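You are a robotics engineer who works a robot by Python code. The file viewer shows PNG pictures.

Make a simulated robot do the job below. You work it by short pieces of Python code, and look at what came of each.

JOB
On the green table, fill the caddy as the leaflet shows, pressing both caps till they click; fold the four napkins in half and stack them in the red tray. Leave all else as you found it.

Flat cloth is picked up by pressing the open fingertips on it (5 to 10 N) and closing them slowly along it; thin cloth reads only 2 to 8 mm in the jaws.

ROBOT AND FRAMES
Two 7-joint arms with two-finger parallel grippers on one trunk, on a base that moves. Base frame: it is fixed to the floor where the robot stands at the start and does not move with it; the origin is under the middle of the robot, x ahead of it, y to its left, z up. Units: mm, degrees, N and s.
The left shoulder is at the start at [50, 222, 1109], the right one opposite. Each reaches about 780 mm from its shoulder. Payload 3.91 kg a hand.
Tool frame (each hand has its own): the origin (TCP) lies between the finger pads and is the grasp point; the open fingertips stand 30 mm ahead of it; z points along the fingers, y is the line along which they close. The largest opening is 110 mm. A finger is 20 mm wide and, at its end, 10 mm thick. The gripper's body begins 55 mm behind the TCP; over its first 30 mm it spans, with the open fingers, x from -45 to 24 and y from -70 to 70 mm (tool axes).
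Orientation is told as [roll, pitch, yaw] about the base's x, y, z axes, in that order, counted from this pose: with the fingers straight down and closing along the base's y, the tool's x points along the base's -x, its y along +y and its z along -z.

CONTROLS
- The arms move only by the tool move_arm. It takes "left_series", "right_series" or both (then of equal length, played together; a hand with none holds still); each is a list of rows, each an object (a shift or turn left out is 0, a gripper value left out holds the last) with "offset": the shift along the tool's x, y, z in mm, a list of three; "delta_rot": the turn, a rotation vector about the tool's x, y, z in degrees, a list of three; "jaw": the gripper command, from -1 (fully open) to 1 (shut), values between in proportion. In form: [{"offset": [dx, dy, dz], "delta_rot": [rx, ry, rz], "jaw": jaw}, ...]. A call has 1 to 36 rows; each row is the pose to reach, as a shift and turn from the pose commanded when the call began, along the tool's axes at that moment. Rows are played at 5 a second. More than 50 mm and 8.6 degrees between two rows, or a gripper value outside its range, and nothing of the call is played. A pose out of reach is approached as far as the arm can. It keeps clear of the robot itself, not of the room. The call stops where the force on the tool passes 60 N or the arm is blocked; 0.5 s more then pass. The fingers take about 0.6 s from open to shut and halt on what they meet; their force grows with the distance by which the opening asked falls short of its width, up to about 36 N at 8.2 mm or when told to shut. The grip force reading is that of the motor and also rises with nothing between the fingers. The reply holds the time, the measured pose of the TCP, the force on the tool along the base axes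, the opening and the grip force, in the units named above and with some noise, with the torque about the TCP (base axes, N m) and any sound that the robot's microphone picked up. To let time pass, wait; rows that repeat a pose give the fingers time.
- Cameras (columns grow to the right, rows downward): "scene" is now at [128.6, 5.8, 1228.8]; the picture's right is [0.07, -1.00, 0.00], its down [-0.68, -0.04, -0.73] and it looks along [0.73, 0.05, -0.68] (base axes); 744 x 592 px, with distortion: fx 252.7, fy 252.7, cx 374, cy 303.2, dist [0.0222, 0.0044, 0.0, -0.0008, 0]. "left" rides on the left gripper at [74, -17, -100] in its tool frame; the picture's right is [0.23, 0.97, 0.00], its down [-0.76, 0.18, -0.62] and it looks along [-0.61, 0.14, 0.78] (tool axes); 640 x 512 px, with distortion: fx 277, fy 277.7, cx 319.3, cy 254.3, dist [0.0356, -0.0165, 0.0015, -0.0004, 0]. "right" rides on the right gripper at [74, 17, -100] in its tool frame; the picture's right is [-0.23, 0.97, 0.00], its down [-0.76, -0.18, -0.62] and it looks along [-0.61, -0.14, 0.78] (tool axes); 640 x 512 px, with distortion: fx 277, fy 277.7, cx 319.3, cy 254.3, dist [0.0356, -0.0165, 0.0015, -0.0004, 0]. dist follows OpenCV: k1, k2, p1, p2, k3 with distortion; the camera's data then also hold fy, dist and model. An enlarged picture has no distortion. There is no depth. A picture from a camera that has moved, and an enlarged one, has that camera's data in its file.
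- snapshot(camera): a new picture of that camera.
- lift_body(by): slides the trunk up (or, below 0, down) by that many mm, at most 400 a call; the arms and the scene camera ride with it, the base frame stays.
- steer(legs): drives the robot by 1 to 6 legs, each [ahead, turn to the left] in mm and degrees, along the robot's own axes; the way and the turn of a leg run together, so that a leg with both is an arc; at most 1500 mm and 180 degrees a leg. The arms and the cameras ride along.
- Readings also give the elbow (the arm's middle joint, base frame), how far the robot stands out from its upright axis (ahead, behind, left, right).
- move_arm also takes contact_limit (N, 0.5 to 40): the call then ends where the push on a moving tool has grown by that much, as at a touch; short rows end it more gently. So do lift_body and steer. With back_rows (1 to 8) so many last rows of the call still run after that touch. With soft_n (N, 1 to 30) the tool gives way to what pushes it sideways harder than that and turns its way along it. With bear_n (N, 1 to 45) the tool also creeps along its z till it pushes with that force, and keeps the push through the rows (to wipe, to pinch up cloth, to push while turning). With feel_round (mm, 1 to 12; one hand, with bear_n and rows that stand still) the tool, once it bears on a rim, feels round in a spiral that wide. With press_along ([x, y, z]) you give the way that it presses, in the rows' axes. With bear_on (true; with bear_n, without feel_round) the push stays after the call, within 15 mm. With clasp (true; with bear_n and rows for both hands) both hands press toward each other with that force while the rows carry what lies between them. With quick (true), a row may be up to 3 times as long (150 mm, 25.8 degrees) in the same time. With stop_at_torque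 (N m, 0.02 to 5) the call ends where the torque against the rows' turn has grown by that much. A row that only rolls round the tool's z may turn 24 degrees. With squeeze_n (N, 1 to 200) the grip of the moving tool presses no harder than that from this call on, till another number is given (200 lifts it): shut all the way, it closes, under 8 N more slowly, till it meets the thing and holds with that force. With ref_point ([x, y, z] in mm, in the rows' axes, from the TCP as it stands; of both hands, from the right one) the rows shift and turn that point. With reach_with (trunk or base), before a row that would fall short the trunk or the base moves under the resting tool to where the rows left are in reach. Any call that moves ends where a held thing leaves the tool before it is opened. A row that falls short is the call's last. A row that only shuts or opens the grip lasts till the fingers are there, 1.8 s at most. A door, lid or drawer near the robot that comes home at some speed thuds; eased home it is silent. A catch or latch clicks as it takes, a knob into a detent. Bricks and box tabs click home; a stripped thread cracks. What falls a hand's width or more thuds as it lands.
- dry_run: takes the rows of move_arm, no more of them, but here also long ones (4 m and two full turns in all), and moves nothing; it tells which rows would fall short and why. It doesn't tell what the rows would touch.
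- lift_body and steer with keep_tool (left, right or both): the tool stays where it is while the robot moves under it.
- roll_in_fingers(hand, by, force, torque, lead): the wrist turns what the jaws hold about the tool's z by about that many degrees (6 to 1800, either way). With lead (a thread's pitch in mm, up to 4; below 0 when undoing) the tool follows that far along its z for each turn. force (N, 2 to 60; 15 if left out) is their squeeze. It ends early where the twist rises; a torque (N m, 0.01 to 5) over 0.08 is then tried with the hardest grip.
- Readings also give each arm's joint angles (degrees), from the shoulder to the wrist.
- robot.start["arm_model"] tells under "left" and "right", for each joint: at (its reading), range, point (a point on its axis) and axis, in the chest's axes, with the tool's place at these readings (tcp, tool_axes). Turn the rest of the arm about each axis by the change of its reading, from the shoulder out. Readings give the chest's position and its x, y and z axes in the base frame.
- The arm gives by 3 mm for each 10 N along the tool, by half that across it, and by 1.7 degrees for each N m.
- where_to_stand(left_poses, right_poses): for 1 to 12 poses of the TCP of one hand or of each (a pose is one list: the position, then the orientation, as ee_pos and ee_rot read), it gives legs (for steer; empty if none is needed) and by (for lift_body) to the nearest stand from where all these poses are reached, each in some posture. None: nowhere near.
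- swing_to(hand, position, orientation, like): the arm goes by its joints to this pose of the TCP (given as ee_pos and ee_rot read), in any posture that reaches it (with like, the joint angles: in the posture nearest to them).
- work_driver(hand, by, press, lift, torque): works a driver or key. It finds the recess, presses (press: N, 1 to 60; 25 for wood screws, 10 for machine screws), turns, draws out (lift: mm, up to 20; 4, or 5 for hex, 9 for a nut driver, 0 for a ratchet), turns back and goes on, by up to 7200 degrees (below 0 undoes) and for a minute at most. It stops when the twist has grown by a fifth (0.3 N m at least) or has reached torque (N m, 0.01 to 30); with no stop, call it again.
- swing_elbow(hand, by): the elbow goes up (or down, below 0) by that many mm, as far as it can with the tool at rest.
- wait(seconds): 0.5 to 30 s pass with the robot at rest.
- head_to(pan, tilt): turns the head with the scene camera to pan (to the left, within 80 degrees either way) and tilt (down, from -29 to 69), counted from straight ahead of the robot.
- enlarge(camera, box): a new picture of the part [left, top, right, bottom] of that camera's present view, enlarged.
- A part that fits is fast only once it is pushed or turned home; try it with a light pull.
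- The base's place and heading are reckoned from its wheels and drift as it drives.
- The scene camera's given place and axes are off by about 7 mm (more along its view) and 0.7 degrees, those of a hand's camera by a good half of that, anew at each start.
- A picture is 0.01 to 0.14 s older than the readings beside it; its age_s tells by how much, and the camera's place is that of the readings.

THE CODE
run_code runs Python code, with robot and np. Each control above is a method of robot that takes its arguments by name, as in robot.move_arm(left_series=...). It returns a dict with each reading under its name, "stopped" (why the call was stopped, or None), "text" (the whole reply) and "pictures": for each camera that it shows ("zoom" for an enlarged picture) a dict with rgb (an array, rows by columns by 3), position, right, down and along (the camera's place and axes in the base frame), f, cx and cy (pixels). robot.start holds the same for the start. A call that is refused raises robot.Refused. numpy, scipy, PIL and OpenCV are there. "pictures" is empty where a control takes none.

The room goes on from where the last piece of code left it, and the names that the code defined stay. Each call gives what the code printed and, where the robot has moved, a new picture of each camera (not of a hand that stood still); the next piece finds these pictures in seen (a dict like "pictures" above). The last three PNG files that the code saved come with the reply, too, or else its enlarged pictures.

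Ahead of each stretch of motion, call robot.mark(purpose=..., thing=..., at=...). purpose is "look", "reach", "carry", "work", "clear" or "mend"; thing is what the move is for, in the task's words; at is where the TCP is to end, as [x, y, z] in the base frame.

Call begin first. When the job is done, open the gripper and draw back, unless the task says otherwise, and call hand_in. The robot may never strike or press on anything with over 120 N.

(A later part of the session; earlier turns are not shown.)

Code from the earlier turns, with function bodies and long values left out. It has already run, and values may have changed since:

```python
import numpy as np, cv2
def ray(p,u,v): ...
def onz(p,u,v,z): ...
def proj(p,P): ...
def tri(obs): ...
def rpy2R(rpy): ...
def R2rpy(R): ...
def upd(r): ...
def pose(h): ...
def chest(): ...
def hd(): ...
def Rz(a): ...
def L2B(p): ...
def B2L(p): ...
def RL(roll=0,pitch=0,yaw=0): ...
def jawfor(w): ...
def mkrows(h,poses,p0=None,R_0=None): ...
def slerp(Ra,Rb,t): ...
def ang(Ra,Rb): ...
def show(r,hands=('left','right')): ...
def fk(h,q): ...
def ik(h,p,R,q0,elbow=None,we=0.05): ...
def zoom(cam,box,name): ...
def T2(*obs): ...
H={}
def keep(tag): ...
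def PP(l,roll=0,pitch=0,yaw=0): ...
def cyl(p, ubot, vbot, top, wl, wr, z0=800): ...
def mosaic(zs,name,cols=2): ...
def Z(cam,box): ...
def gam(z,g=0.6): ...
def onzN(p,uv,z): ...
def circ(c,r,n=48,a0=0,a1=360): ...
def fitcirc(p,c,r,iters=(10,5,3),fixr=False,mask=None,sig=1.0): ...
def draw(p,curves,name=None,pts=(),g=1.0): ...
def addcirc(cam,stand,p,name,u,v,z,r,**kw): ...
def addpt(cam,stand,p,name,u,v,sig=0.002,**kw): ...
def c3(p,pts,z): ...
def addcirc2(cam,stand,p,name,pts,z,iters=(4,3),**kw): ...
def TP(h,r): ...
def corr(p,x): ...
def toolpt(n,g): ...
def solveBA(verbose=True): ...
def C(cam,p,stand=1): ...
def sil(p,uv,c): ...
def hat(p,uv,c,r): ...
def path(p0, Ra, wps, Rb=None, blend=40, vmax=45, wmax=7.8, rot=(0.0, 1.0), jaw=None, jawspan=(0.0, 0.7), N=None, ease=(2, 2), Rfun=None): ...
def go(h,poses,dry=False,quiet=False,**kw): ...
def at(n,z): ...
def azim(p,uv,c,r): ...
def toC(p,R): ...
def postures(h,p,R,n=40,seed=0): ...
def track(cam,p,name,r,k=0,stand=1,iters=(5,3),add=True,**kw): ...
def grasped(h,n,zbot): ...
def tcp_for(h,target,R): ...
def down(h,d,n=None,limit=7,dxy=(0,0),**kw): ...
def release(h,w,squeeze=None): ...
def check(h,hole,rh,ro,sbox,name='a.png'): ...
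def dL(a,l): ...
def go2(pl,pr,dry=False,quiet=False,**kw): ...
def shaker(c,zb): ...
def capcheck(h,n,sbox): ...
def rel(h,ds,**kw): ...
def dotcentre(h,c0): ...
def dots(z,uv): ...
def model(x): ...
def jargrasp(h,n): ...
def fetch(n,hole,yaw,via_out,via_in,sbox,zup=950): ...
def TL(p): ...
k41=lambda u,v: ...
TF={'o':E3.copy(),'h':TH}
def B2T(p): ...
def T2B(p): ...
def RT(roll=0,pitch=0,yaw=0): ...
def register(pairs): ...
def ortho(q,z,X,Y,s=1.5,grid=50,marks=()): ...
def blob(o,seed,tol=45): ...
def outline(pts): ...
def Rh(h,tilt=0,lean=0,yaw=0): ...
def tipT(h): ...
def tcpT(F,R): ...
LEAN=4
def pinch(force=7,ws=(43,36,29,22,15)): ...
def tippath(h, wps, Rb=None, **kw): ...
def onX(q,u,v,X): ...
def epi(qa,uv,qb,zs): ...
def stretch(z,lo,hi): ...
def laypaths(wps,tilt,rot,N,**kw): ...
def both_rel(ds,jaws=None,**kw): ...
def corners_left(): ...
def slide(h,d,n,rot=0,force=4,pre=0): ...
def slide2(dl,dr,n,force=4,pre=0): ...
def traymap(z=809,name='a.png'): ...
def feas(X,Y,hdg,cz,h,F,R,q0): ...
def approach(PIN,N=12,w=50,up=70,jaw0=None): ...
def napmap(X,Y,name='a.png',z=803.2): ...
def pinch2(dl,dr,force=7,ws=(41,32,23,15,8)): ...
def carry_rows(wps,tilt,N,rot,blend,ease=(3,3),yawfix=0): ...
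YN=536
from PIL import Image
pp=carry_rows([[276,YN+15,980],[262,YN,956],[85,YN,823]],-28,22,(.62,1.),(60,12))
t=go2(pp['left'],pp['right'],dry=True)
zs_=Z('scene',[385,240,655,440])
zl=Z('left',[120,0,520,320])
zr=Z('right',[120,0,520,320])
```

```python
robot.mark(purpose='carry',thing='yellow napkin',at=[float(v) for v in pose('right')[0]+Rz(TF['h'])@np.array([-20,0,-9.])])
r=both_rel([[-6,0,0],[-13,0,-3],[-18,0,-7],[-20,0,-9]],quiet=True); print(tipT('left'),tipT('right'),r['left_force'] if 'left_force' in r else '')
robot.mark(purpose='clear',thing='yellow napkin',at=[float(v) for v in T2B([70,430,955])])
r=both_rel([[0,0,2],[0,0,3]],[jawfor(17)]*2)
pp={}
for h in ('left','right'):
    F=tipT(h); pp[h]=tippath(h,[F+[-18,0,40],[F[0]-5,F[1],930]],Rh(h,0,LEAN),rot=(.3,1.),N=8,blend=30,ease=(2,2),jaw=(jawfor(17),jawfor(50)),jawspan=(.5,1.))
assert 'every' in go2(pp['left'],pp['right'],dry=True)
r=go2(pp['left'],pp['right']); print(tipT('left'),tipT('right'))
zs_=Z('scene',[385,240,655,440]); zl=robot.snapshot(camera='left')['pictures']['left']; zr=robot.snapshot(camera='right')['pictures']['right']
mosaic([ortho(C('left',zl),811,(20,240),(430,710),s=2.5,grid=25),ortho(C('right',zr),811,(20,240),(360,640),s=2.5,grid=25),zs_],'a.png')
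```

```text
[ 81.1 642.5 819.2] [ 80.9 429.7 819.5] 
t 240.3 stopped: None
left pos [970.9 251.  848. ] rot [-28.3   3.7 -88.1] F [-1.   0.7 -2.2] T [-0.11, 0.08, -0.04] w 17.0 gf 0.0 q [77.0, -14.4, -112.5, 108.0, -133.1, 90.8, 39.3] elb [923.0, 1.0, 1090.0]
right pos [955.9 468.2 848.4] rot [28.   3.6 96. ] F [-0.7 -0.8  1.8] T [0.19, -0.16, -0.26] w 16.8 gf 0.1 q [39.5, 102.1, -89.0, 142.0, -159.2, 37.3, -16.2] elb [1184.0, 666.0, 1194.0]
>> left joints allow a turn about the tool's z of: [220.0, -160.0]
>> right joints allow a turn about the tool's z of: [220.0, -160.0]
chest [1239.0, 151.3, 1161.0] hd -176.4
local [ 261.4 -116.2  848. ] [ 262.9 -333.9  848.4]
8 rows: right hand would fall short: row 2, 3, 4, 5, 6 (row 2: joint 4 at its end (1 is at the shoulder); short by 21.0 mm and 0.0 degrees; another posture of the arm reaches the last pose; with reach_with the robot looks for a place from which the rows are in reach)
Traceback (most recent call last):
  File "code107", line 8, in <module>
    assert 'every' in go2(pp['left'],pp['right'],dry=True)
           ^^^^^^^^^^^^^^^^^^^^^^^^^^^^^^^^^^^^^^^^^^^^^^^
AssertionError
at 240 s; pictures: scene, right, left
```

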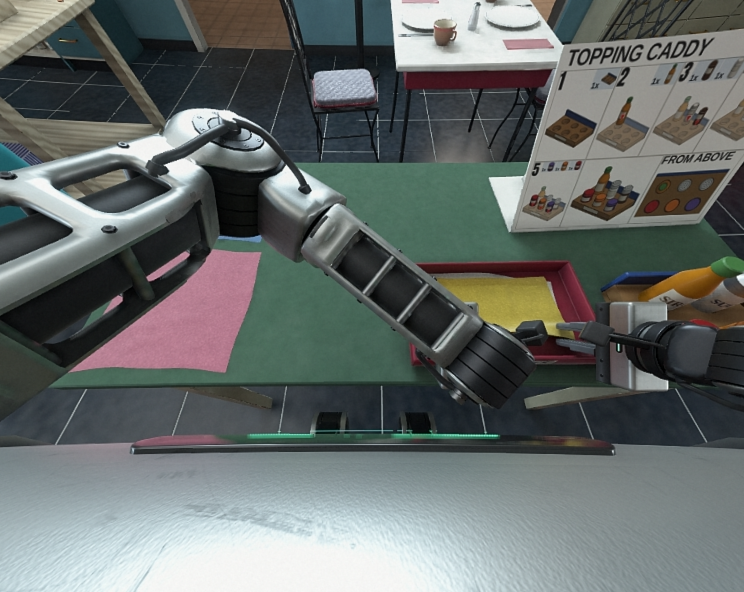

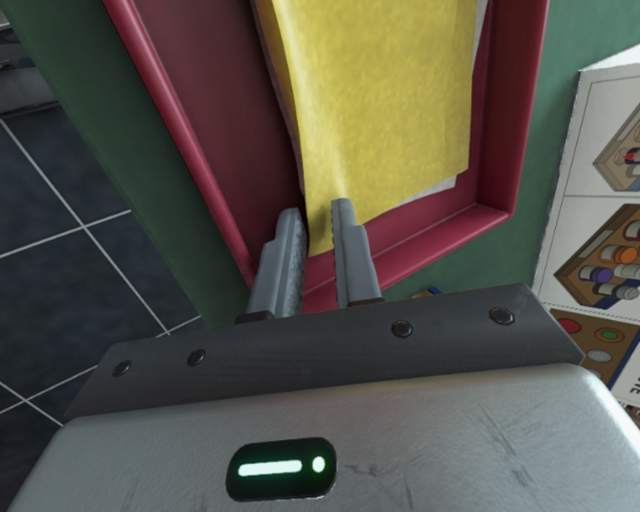

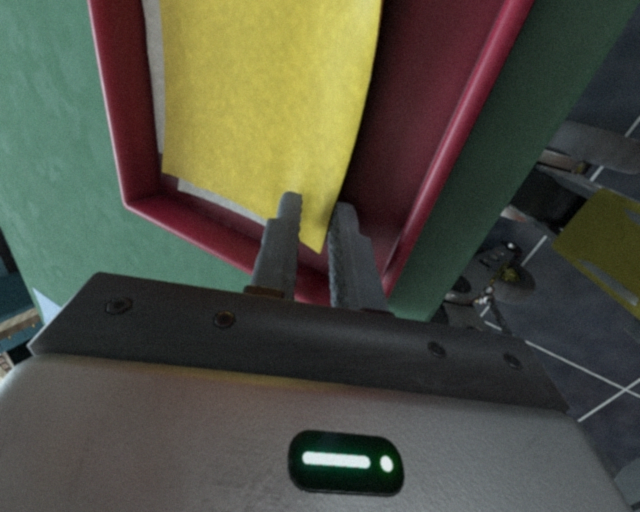

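```python
def retreat(d1,X2,z2,rot,N=8):
    pp={}
    for h in ('left','right'):
        F=tipT(h); pp[h]=tippath(h,[F+d1,[X2,F[1],z2]],Rh(h,0,LEAN),rot=rot,N=N,blend=30,ease=(2,2),jaw=(jawfor(17),jawfor(50)),jawspan=(.5,1.))
    return pp
for d1,X2,rot in (([-4,0,25],120,(0.,.6)),([-2,0,25],140,(0.,.5)),([0,0,25],160,(0.,.5))):
    pp=retreat(np.array(d1,float),X2,915,rot); go2(pp['left'],pp['right'],dry=True)
```

```text
8 rows: every row is in reach
8 rows: every row is in reach
8 rows: every row is in reach
at 240 s; pictures: scene
```

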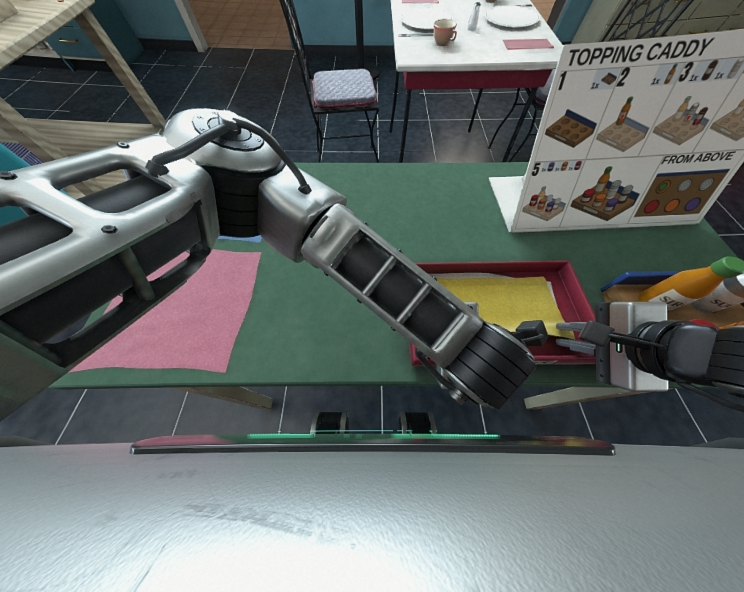

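```python
pp=retreat(np.array([-5,0,25.]),125,915,(0.,.7))
t=go2(pp['left'],pp['right'],dry=True); assert 'every' in t
robot.mark(purpose='clear',thing='yellow napkin',at=[float(v) for v in pp['right'][-1][0]])
r=go2(pp['left'],pp['right']); print(tipT('left'),tipT('right'))
zs_=Z('scene',[385,240,655,440]); zl=robot.snapshot(camera='left')['pictures']['left']; zr=robot.snapshot(camera='right')['pictures']['right']
mosaic([ortho(C('left',zl),811,(20,240),(430,710),s=2.5,grid=25),ortho(C('right',zr),811,(20,240),(360,640),s=2.5,grid=25),zs_],'a.png')
PIN={'left':[165,1243,808],'right':[160,1029,808]}
pq={h:tippath(h,[np.array(F,float)+[0,0,90],F],Rh(h,0,LEAN),blend=60,N=20,ease=(2,4)) for h,F in PIN.items()}
go2(pq['left'],pq['right'],dry=True)
```

```text
8 rows: every row is in reach
t 242.4 stopped: None
left pos [912.9 246.6 945.5] rot [  0.5   4.  -86. ] F [ 0.8 -0.9 -0.8] T [0.23, 0.2, 0.02] w 50.2 gf 0.2 q [82.1, -3.3, -87.9, 95.4, -97.7, 89.3, 8.8] elb [908.0, -55.0, 1121.0]
right pos [897.9 464.1 945.7] rot [-0.1  4.2 94.1] F [-0.2 -0.1  0.4] T [0.13, 0.22, -0.29] w 50.0 gf 0.0 q [50.3, 85.3, -54.4, 126.3, -91.5, 86.0, -50.5] elb [1118.0, 662.0, 1144.0]
>> left joints allow a turn about the tool's z of: [180.0, -170.0]
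>> right joints allow a turn about the tool's z of: [220.0, -120.0]
chest [1239.1, 151.2, 1161.0] hd -176.4
local [ 319.6 -115.5  945.5] [ 321.1 -333.5  945.7]
[124.8 642.9 915.6] [124.9 429.2 915.8]
20 rows: right hand would fall short: row 15, 16, 17, 18, 19, 20 (row 15: joint 2 at its end (1 is at the shoulder); short by 4.0 mm and 0.0 degrees; no clear posture reaches the last pose from here; with reach_with the robot looks for a place from which the rows are in reach)
at 242 s; pictures: scene, right, left, a.png
```

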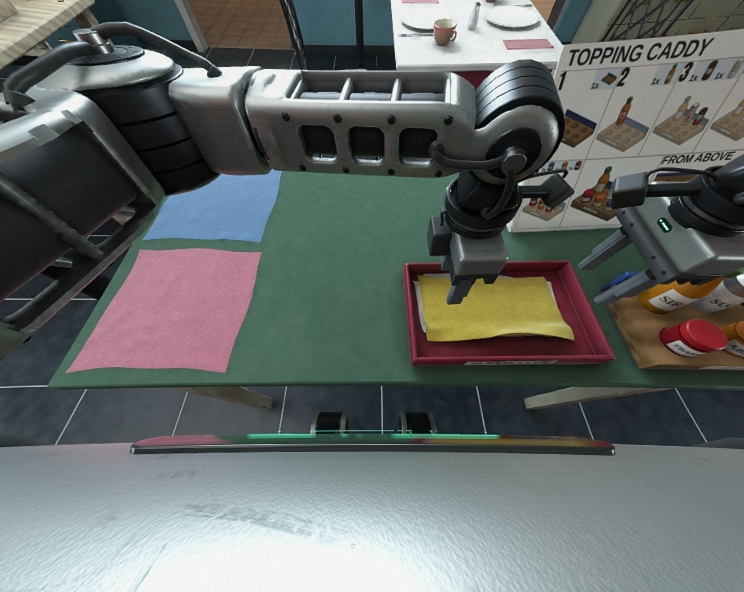

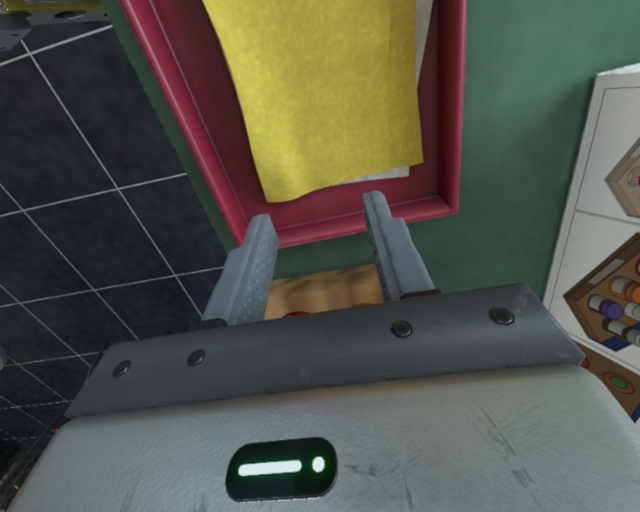

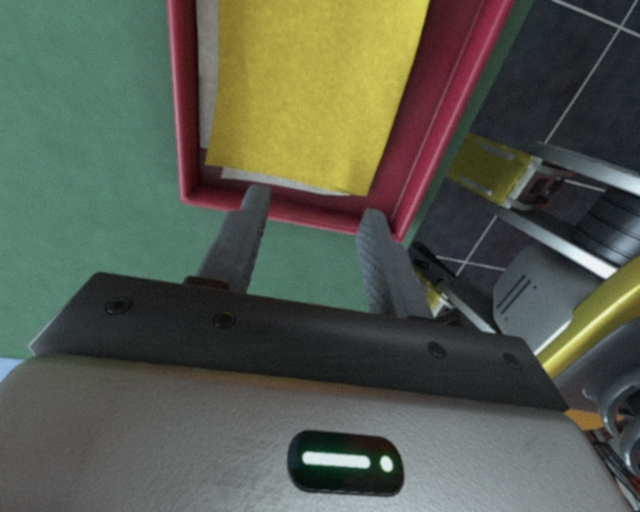

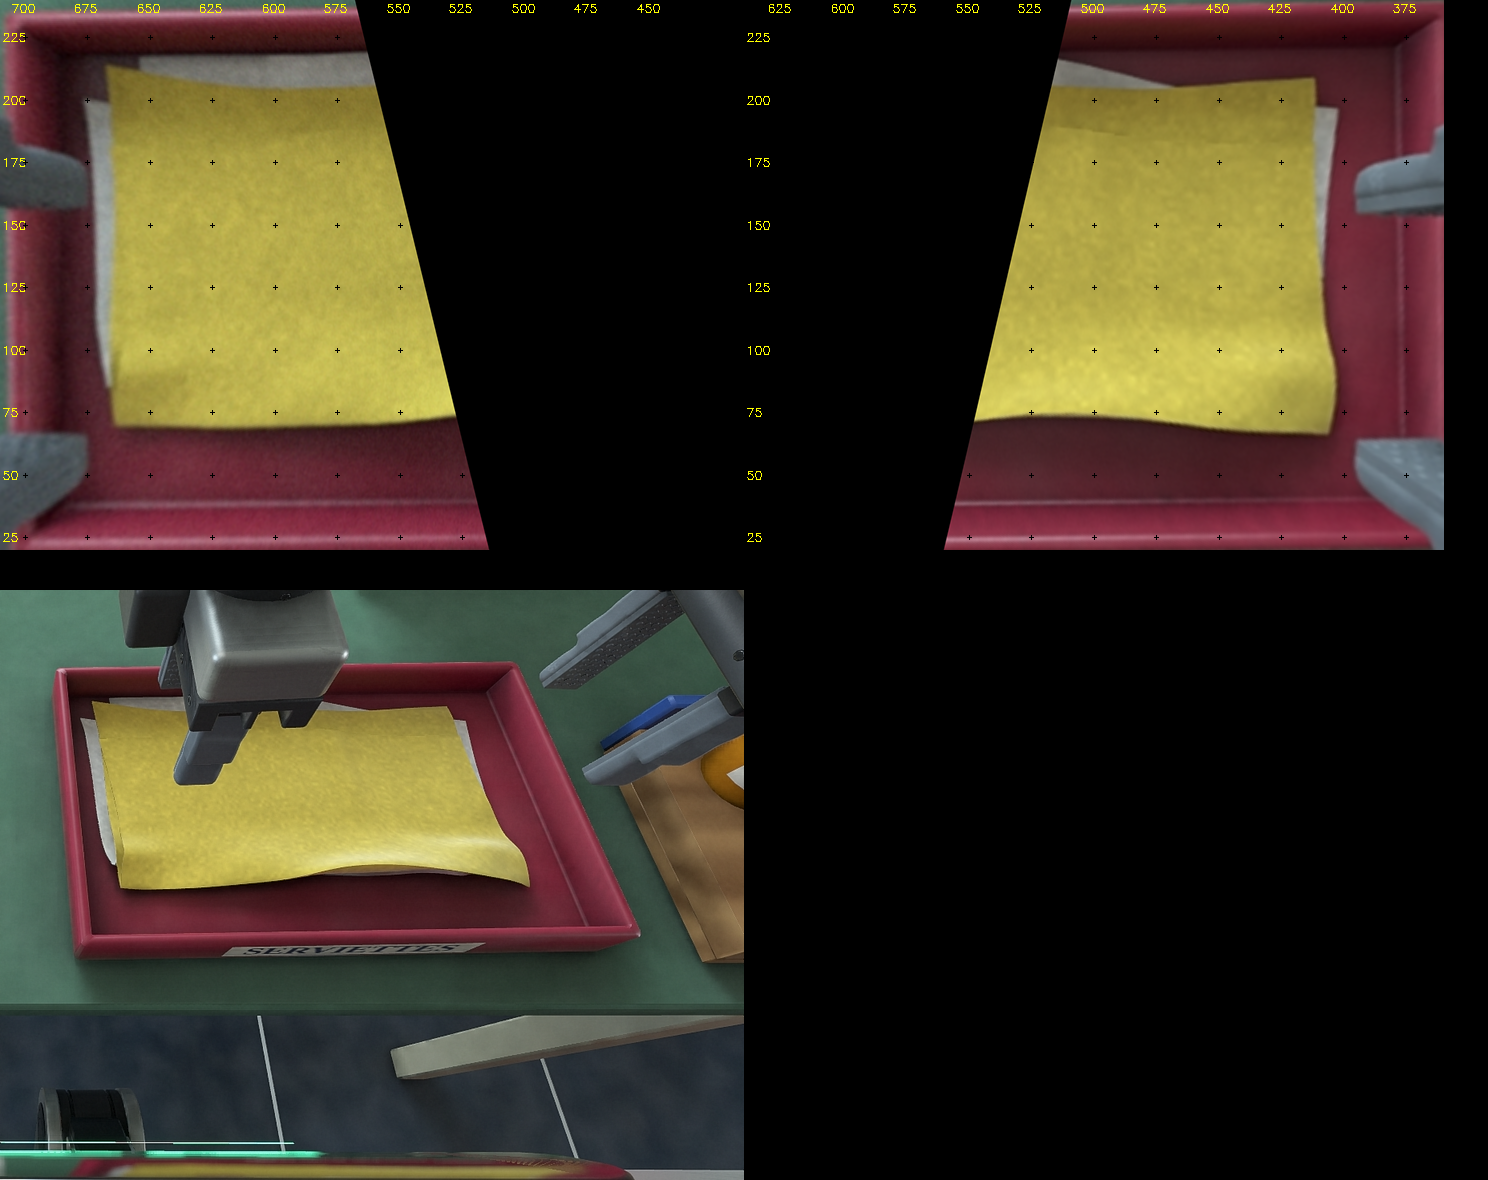

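```python
print(r['text'])
from scipy.spatial.transform import Rotation as Rot
def eul(R):
    R0=np.diag([-1.,1,-1]); return [float(v) for v in Rot.from_matrix(R@R0.T).as_euler('xyz',degrees=True)]
print(eul(pose('left')[1]), r['left_ee_rot'])
def P6(h,F,tilt=0):
    R=Rh(h,tilt,LEAN); return [float(v) for v in tcpT(np.array(F,float),R)]+eul(R)
sets={'pink':{'left':[P6('left',[165,1243,802])],'right':[P6('right',[160,1029,802])]},
      'blue':{'left':[P6('left',[457,1243,802])],'right':[P6('right',[452,1029,802])]},
      'tray':{'left':[P6('left',[262,643,960]),P6('left',[82,643,823],-28)],'right':[P6('right',[262,430,960]),P6('right',[82,430,823],-28)]}}
for ks in (['pink'],['blue'],['pink','blue'],['pink','tray'],['blue','tray']):
    w=robot.where_to_stand(left_poses=sum([sets[k]['left'] for k in ks],[]),right_poses=sum([sets[k]['right'] for k in ks],[])); print(ks,w.get('text'))
```

```text
time: 242.4
left_ee_pos: [912.9, 246.6, 945.5]
left_ee_rot: [0.5, 4.0, -86.0]
left_contact_force: [0.8, -0.9, -0.8]
left_wrist_torque: [0.23, 0.2, 0.02]
left_grip_width: 50.2
left_gripper_force: 0.2
left_joint angles: [82.1, -3.3, -87.9, 95.4, -97.7, 89.3, 8.8]
left_elbow: [908.0, -55.0, 1121.0]
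right_ee_pos: [897.9, 464.1, 945.7]
right_ee_rot: [-0.1, 4.2, 94.1]
right_contact_force: [-0.2, -0.1, 0.4]
right_wrist_torque: [0.13, 0.22, -0.29]
right_grip_width: 50.0
right_gripper_force: 0.0
right_joint angles: [50.3, 85.3, -54.4, 126.3, -91.5, 86.0, -50.5]
right_elbow: [1118.0, 662.0, 1144.0]
left joints allow a turn about the tool's z of: [180.0, -170.0]
right joints allow a turn about the tool's z of: [220.0, -120.0]
trunk travel left (down, up): [-403.0, 80.0]
robot x, y, heading: [1242.2, 153.8, -176.5]
stands out: [400.0, 290.0, 290.0, 580.0]
chest position: [1239.1, 151.2, 1161.0]
chest axes: [[-0.9981, -0.0621, 0.0001], [0.0621, -0.9981, -0.0001], [0.0001, -0.0001, 1.0]]
head pan, tilt: [0.0, 62.0]
[0.49999999999999434, 4.000000000000005, -86.00000000000001] [0.5, 4.0, -86.0]
['pink'] legs: [[0.0, -63.4], [-167.7, 0.0], [0.0, 78.4]]
by: -100.0
['blue'] legs: [[0.0, 13.0], [1000.6, 0.0], [0.0, -13.0]]
by: -100.0
['pink', 'blue'] legs: None
by: None
['pink', 'tray'] legs: None
by: None
['blue', 'tray'] legs: None
by: None
at 242 s; pictures: scene
```

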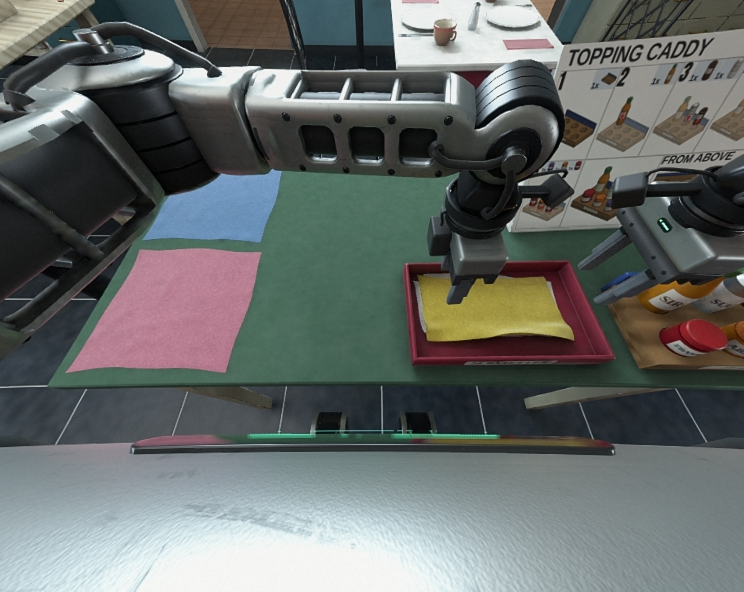

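```python
AM=robot.start['arm_model']; 
rng={h:np.array([j['range'] for j in AM[h]['joints']]) if 'joints' in AM[h] else None for h in ('left','right')}
print(rng)
q0={'left':r['left_joint angles'],'right':r['right_joint angles']}
for hdg in (15,20,25,30,35,40):
    out=[]
    for h,F in (('left',[165,1243,802]),('right',[160,1029,802])):
        q,e=feas(-194,763,hdg,1161,h,np.array(F,float),Rh(h,0,LEAN),q0[h]); out.append((np.round(q).astype(int).tolist(),round(float(e),1)))
    print(hdg,out)
print('blue')
for X,Y,hdg in ((-145,1137,0),(-145,1055,3),(-145,1000,6),(-145,950,10),(-145,900,12),(-160,1000,6),(-160,1050,4)):
    out=[]
    for h,F in (('left',[457,1243,802]),('right',[452,1029,802])):
        q,e=feas(X,Y,hdg,1161,h,np.array(F,float),Rh(h,0,LEAN),q0[h]); out.append((np.round(q).astype(int).tolist(),round(float(e),1)))
    print(X,Y,hdg,out)
```

```text
{'left': None, 'right': None}
15 [([71, 59, -89, 79, -93, 73, -85], 0.0), ([62, -17, -79, 57, -123, 86, -4], 0.0)]
20 [([72, 50, -88, 74, -94, 75, -87], 0.0), ([61, -10, -78, 64, -123, 88, 0], 0.0)]
25 [([73, 41, -88, 67, -94, 76, -89], 0.0), ([60, -3, -76, 70, -124, 89, 4], 0.0)]
30 [([74, 32, -88, 60, -95, 77, -93], 0.0), ([58, 3, -74, 77, -124, 91, 8], 0.0)]
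35 [([74, 22, -88, 51, -95, 78, -97], 0.0), ([57, 10, -72, 83, -125, 92, 11], 0.0)]
40 [([75, 12, -88, 39, -95, 79, -103], 0.0), ([55, 16, -70, 88, -125, 93, 14], 0.0)]
blue
-145 1137 0 [([75, 4, -86, 28, -96, 76, -66], 0.0), ([71, 5, -73, 33, -109, 80, -65], 0.1)]
-145 1055 3 [([75, 7, -85, 24, -95, 77, -76], 0.1), ([72, -4, -73, 24, -110, 79, -61], 0.1)]
-145 1000 6 [([76, 1, -84, 8, -93, 76, -90], 4.4), ([74, -13, -73, 9, -109, 76, -63], 1.4)]
-145 950 10 [([76, 2, -85, 8, -93, 75, -95], 18.8), ([74, -14, -73, 8, -109, 75, -59], 5.7)]
-145 900 12 [([77, 4, -85, 8, -92, 74, -99], 30.6), ([75, -16, -75, 8, -108, 74, -54], 18.1)]
-160 1000 6 [([76, 1, -85, 8, -93, 75, -90], 15.0), ([75, -13, -74, 8, -108, 75, -64], 11.2)]
-160 1050 4 [([76, -2, -85, 8, -93, 76, -85], 9.0), ([75, -10, -72, 8, -108, 76, -68], 4.2)]
at 242 s; pictures: none, as the robot has not moved
```

```python
robot.mark(purpose='reach',thing='pink napkin',at=[float(v) for v in tcpT(np.array([160,1029,802.]),Rh('right',0,LEAN))])
r=upd(robot.steer(legs=[[0,28]])); show(r); print(r['text'][:200]); print(B2T(chest()[0]),(hd()-TF['h']+180)%360-180,tipT('left'),tipT('right'))
s=robot.snapshot(camera='scene')['pictures']['scene']
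o=ortho(C('scene',s),803,(-20,620),(330,1330),s=1.2,grid=50); Image.fromarray(o['rgb']).save('a.png')
```

```text
t 244.4 stopped: None
left pos [906.3  82.7 945.2] rot [  0.4   3.9 -57.9] F [ 1.  -0.2 -1.5] T [0.01, 0.3, 0.03] w 50.2 gf 0.1 q [82.1, -3.3, -87.9, 95.5, -97.8, 89.3, 9.0] elb [1043.0, -186.0, 1121.0]
right pos [791.1 267.5 945.5] rot [ -0.1   4.1 122. ] F [-0.9  0.2  0.6] T [0.06, -0.05, -0.15] w 50.0 gf 0.0 q [50.3, 85.2, -54.4, 126.4, -91.6, 86.0, -50.5] elb [893.0, 546.0, 1144.0]
chest [1239.0, 151.1, 1161.0] hd -148.5
time: 244.4
left_ee_pos: [906.3, 82.7, 945.2]
left_ee_rot: [0.4, 3.9, -57.9]
left_contact_force: [1.0, -0.2, -1.5]
left_wrist_torque: [0.01, 0.3, 0.03]
left_grip_width: 50.2
left_gripper_force: 0.1
le
[-193.6  763.  1161. ] 27.50955798244587 [143.9 806.2 915.3] [244.1 617.6 915.6]
at 244 s; pictures: scene, right, left, a.png
```

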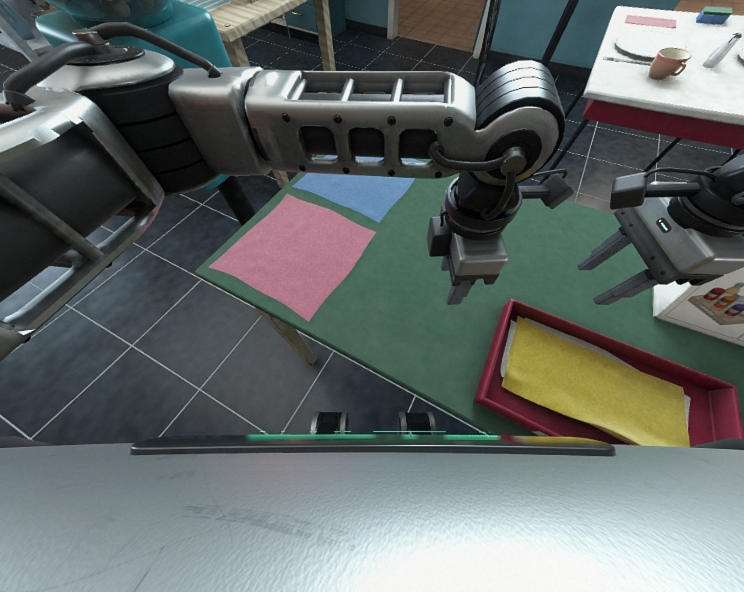

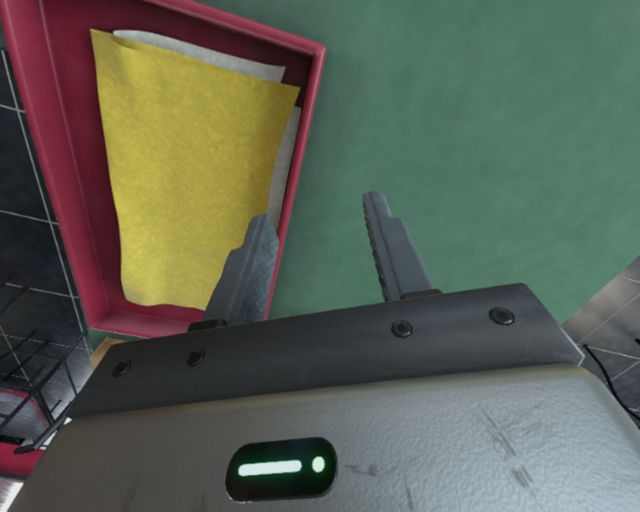

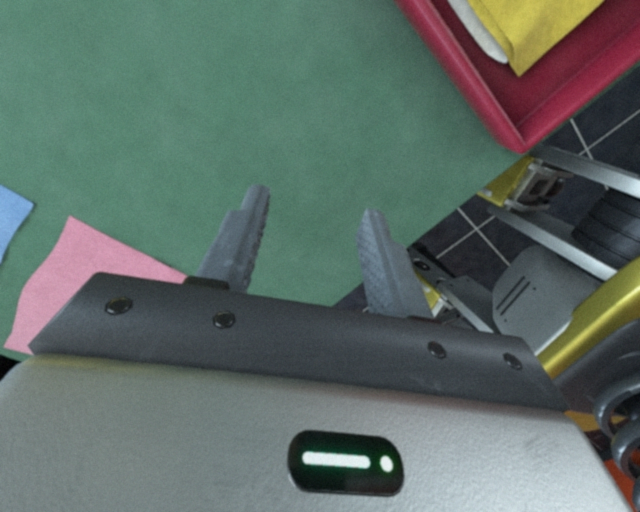

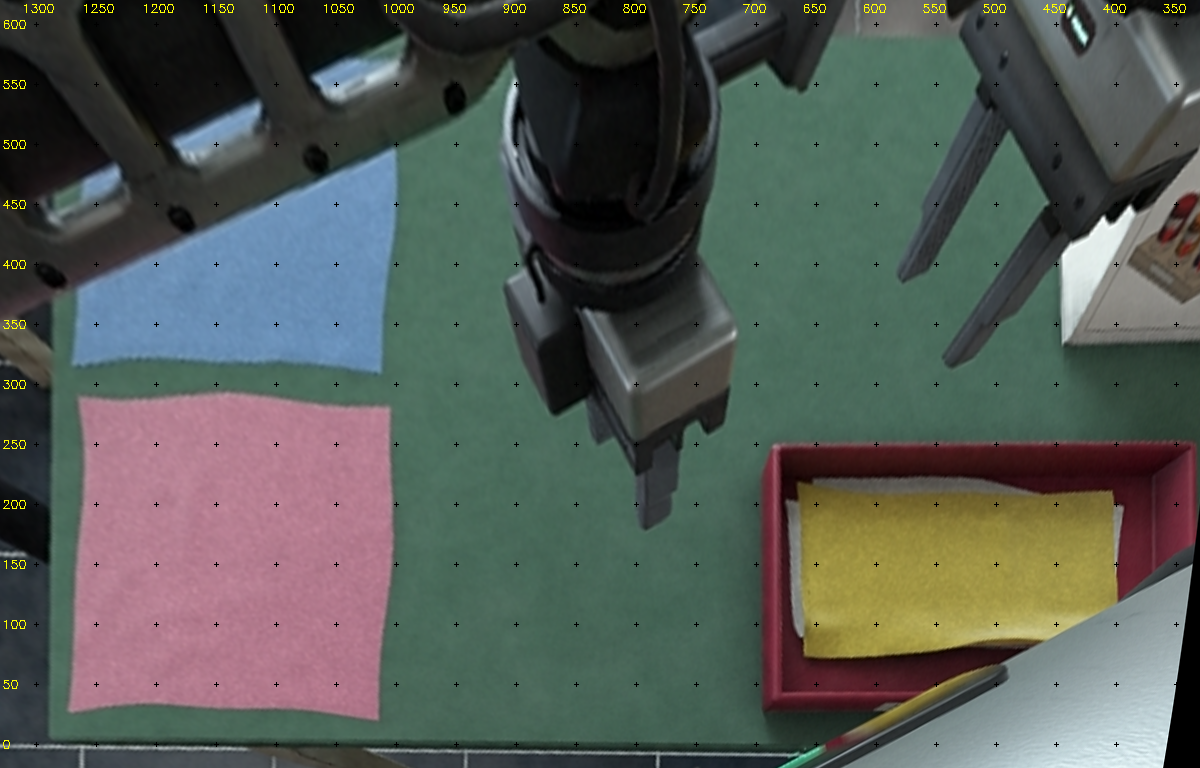

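```python
print(list(H.keys()) if isinstance(H,dict) else len(H))
zp=Z('scene',[200,180,390,330]); o=ortho(C('scene',zp),803.2,(0,320),(980,1300),s=2.5,grid=25)
im=o['raw'].astype(int); m=(im[...,0]-im[...,1]>15)
for Y in (1020,1028,1036,1100,1137,1170,1234,1242,1250):
    j=np.argmin(abs(o['ys']-Y)); xs=o['xs'][m[:,j]]; print(Y,xs.min().round(1),xs.max().round(1),((xs.min()+xs.max())/2).round(1))
for X in (140,165,190):
    i=np.argmin(abs(o['xs']-X)); ys=o['ys'][m[i]]; print('X',X,ys.min().round(1),ys.max().round(1))
zg=Z('scene',[0,0,330,262])
mosaic([o,zg],'a.png')
```

```text
['t40', 't41', 't46', 't49', 't57', 't63', 't74', 't100', 't146', 't159', 't182', 't211']
1020 20.8 280.4 150.6
1028 21.6 280.4 151.0
1036 22.8 280.4 151.6
1100 29.6 288.0 158.8
1137 30.0 292.0 161.0
1170 31.6 290.0 160.8
1234 32.0 286.4 159.2
1242 30.8 286.8 158.8
1250 29.6 287.2 158.4
X 140 1004.0 1265.2
X 165 1002.0 1263.6
X 190 1002.4 1260.8
at 244 s; pictures: a.png
```

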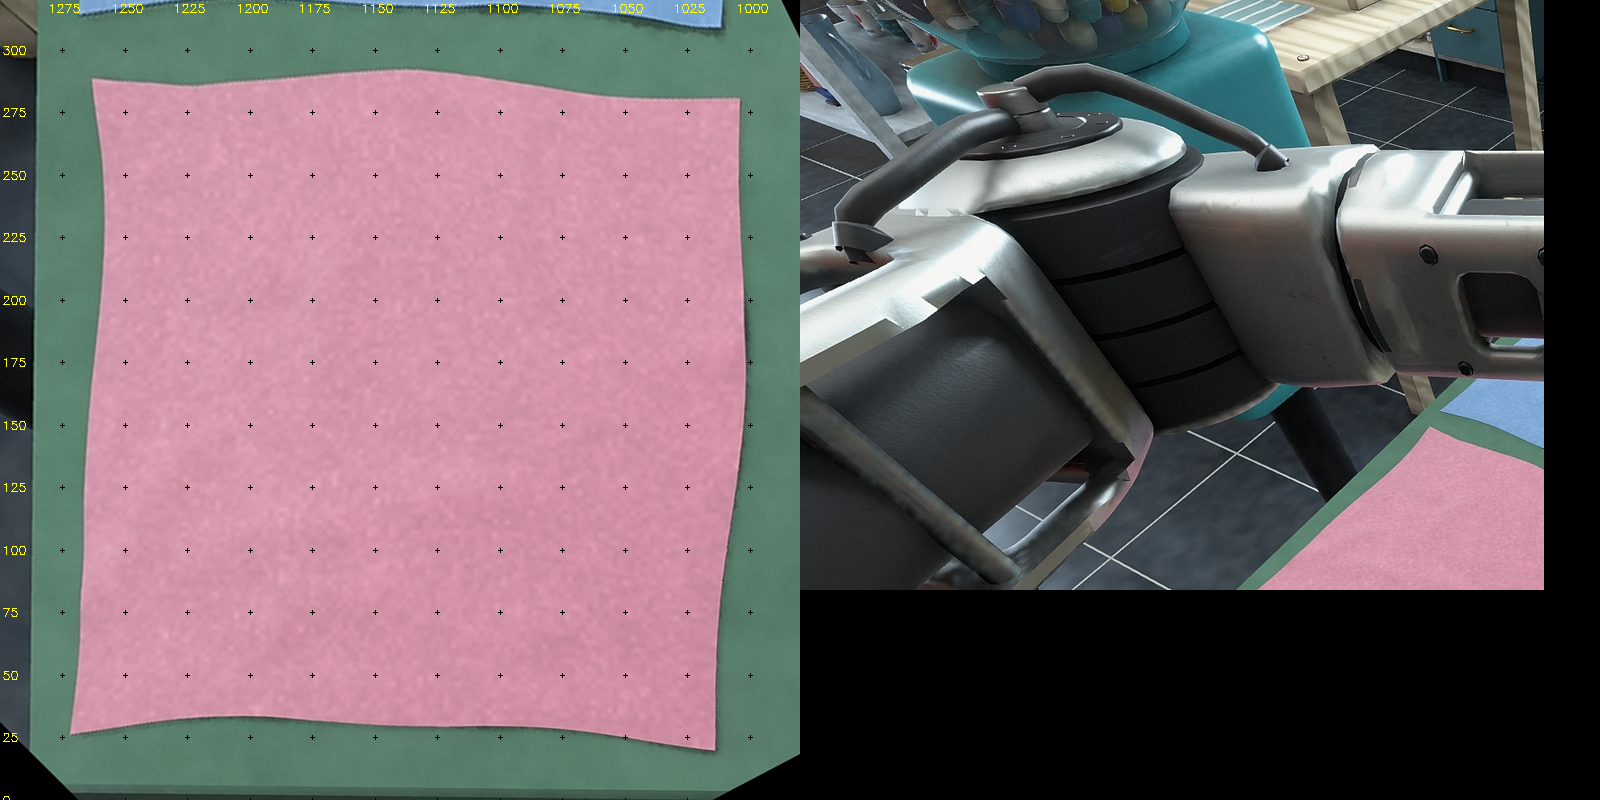

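```python
keep('t244'); 
ims=[]
for k,v in H.items():
    if 'scene' in v: print(k,B2T(v['scene']['position']),np.round(Rz(TF['h']).T@v['scene']['along'],2),list(v.keys()))
sel=['t40','t41','t46','t49','t182','t211']
mosaic([H[k]['scene'] for k in sel],'a.png')
```

```text
t40 [-254.   427.2 1350.5] [ 0.7  0.  -0.7] ['scene', 'right', 'left', 'r', 'zb', 'zc', 'zt', 'zr', 'zr2']
t41 [-275.4  426.9 1322.8] [ 0.5  0.  -0.9] ['scene', 'right', 'left', 'r', 'z1', 'z2', 'z3', 'zc']
t46 [-107.1  309.3 1322.7] [ 0.5 -0.1 -0.9] ['scene', 'right', 'left', 'r', 'zs', 'zr', 'zl', 'zs2', 'zl2', 'zs3', 'lf1', 'lf2', 'rf1', 'rf2', 'ls1', 'ls2', 'rs1', 'rs2', 'sl', 'sr']
t49 [-107.1  309.3 1322.1] [ 0.5 -0.1 -0.9] ['scene', 'right', 'left', 'r']
t57 [-106.9  309.1 1323. ] [ 0.5 -0.1 -0.9] ['scene', 'right', 'left', 'r']
t63 [-107.1  309.3 1323. ] [ 0.5 -0.1 -0.9] ['scene', 'right', 'left', 'r']
t74 [-107.1  309.3 1323.3] [ 0.5 -0.1 -0.9] ['scene', 'right', 'left', 'r', 'zk', 'zk2']
t100 [-107.1  309.3 1322.9] [ 0.5 -0.1 -0.9] ['scene', 'right', 'left', 'r']
t146 [-107.1  309.4 1323.4] [ 0.5 -0.1 -0.9] ['scene', 'right', 'left', 'r']
t159 [ -59.6  758.2 1323.4] [ 0.5 -0.  -0.9] ['scene', 'right', 'left', 'r']
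t182 [ -59.9  758.2 1323.8] [ 0.5 -0.  -0.9] ['scene', 'right', 'left', 'r']
t211 [ -59.9  758.2 1323.1] [ 0.5 -0.  -0.9] ['scene', 'right', 'left', 'r']
t244 [ -97.6  812.9 1254.6] [ 0.4  0.2 -0.9] ['scene', 'right', 'left', 'r']
at 244 s; pictures: a.png
```

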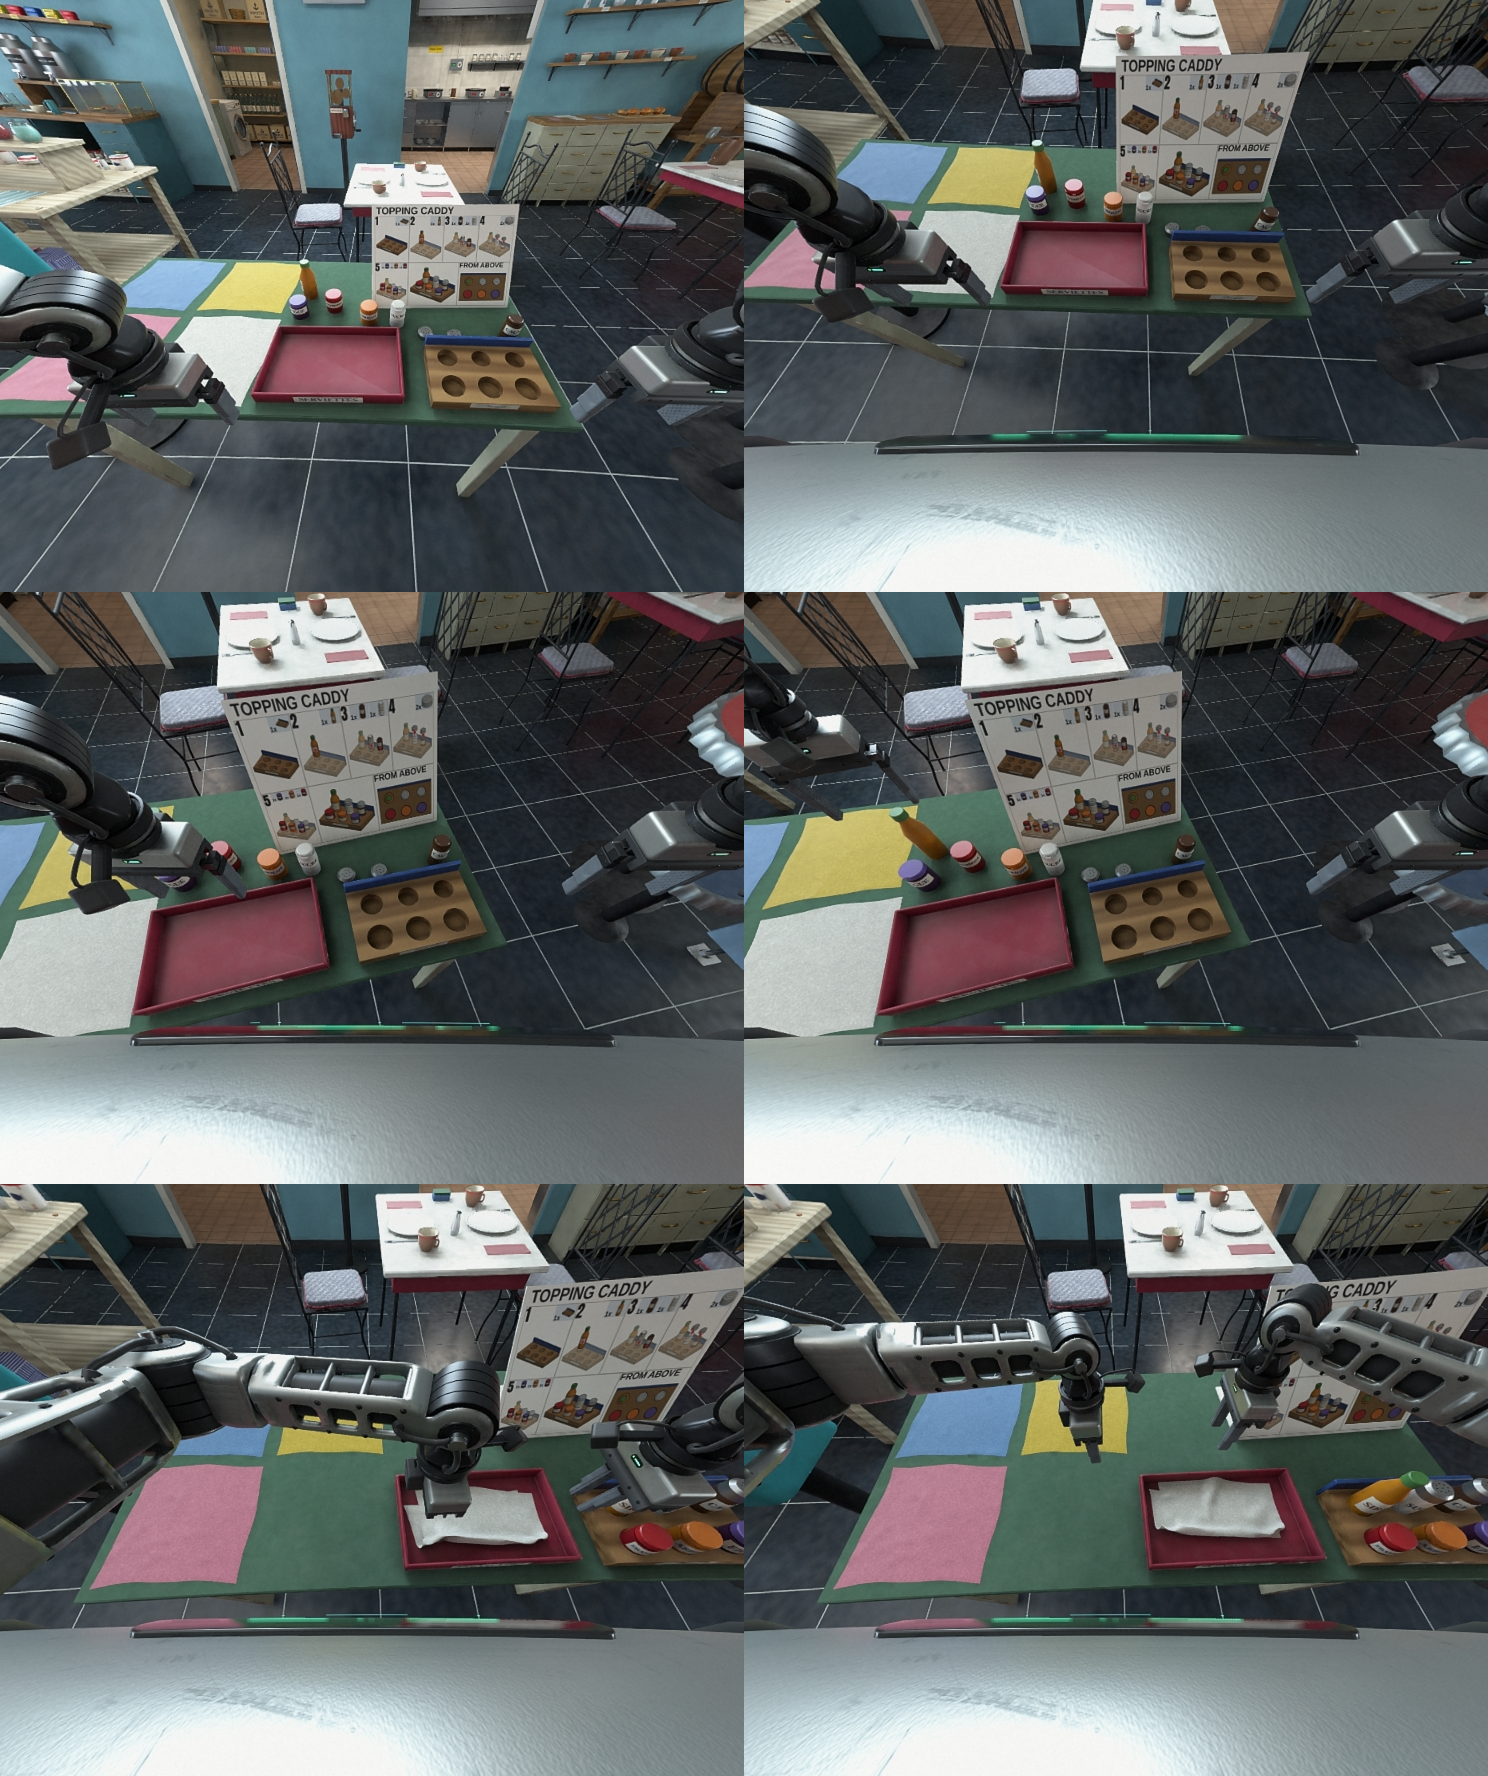

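```python
s232=dict(s)  # placeholder
def dirT(q,u,v):
    a=B2T(onz(q,u,v,0.)); c=B2T(q['position']); d=a-c; return c,d/np.linalg.norm(d)
for k,uv in (('t211',(91,241)),('t40',(47,272)),('t244',(228,177)),('t211',(86,303)),('t244',(235,200)),('t41',(207,318)),('t41',(180,338)),('t41',(165,335)),('t40',(187,430)),('t40',(160,447))):
    q=C('scene',H[k]['scene']); c,d=dirT(q,*uv); print(k,uv,np.round(c),[np.round(c+d*(z-c[2])/d[2]).astype(int).tolist() for z in (0,600,700,800,900)])
# globe and upper body in the present zoom
q=C('scene',zg)
for uv in ((465,35),(390,25),(115,70),(480,408),(455,420)):
    c,d=dirT(q,*uv); print(uv,[np.round(c+d*(Y-c[1])/d[1]).astype(int).tolist() for Y in (1350,1400,1450,1500,1600)])
```

```text
t211 (91, 241) [ -55.  758. 1315.] [[1156, 2534, 0], [603, 1724, 600], [511, 1589, 700], [419, 1453, 800], [327, 1318, 900]]
t40 (47, 272) [-247.  428. 1344.] [[1561, 3260, 0], [754, 1996, 600], [619, 1785, 700], [485, 1574, 800], [351, 1364, 900]]
t244 (228, 177) [ -93.  815. 1246.] [[917, 2556, 0], [430, 1718, 600], [349, 1578, 700], [268, 1439, 800], [187, 1299, 900]]
t211 (86, 303) [ -55.  758. 1315.] [[697, 2354, 0], [354, 1626, 600], [296, 1505, 700], [239, 1383, 800], [182, 1262, 900]]
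t244 (235, 200) [ -93.  815. 1246.] [[755, 2349, 0], [347, 1610, 600], [279, 1487, 700], [210, 1364, 800], [142, 1241, 900]]
t41 (207, 318) [-271.  427. 1314.] [[304, 1374, 0], [42, 942, 600], [-2, 870, 700], [-46, 798, 800], [-89, 726, 900]]
t41 (180, 338) [-271.  427. 1314.] [[184, 1477, 0], [-23, 998, 600], [-58, 918, 700], [-93, 838, 800], [-127, 758, 900]]
t41 (165, 335) [-271.  427. 1314.] [[200, 1562, 0], [-15, 1044, 600], [-51, 958, 700], [-86, 871, 800], [-122, 785, 900]]
t40 (187, 430) [-247.  428. 1344.] [[262, 1368, 0], [35, 948, 600], [-3, 878, 700], [-41, 808, 800], [-78, 738, 900]]
t40 (160, 447) [-247.  428. 1344.] [[187, 1449, 0], [-7, 993, 600], [-39, 917, 700], [-71, 841, 800], [-103, 765, 900]]
(465, 35) [[339, 1350, 1080], [379, 1400, 1064], [420, 1450, 1048], [460, 1500, 1033], [541, 1600, 1002]]
(390, 25) [[282, 1350, 1097], [317, 1400, 1084], [352, 1450, 1070], [387, 1500, 1056], [457, 1600, 1028]]
(115, 70) [[112, 1350, 1119], [131, 1400, 1107], [151, 1450, 1095], [170, 1500, 1083], [208, 1600, 1060]]
(480, 408) [[193, 1350, 860], [219, 1400, 824], [246, 1450, 788], [273, 1500, 752], [326, 1600, 680]]
(455, 420) [[164, 1350, 867], [188, 1400, 831], [212, 1450, 795], [236, 1500, 760], [284, 1600, 689]]
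at 244 s; pictures: none, as the robot has not moved
```

```python
PIN={'left':[171,1240,808],'right':[163.5,1026,808]}
robot.mark(purpose='reach',thing='pink napkin',at=[float(v) for v in tcpT(np.array(PIN['right'],float),Rh('right',0,LEAN))])
approach(PIN,N=17)
os_=napmap(157,1134)
```

```text
17 rows: every row is in reach
t 248.3 stopped: None
left pos [ 909.1 -352.1  837.6] rot [ -0.1   4.  -86. ] F [ 0.3 -0.2 -0.8] T [0.13, 0.11, 0.1] w 50.2 gf 0.1 q [73.9, 36.1, -87.8, 63.1, -94.3, 77.6, -90.7] elb [1189.0, -327.0, 1091.9]
right pos [ 901.8 -133.9  838.1] rot [ 0.1  3.9 94. ] F [-0.6  0.1  1.5] T [0.09, 0.06, -0.18] w 50.0 gf 0.1 q [62.3, 1.3, -78.4, 74.8, -120.1, 88.5, 7.6] elb [860.0, 165.0, 1026.0]
>> left joints allow a turn about the tool's z of: [80.0, -260.0]
>> right joints allow a turn about the tool's z of: [180.0, -180.0]
chest [1239.0, 151.3, 1161.1] hd -148.5
local [544.4 256.7 837.6] [436.5  66.8 838.1]
[ 170.6 1239.9  807.7] [ 162.7 1025.9  808.2]
at 248 s; pictures: scene, right, left, a.png
```

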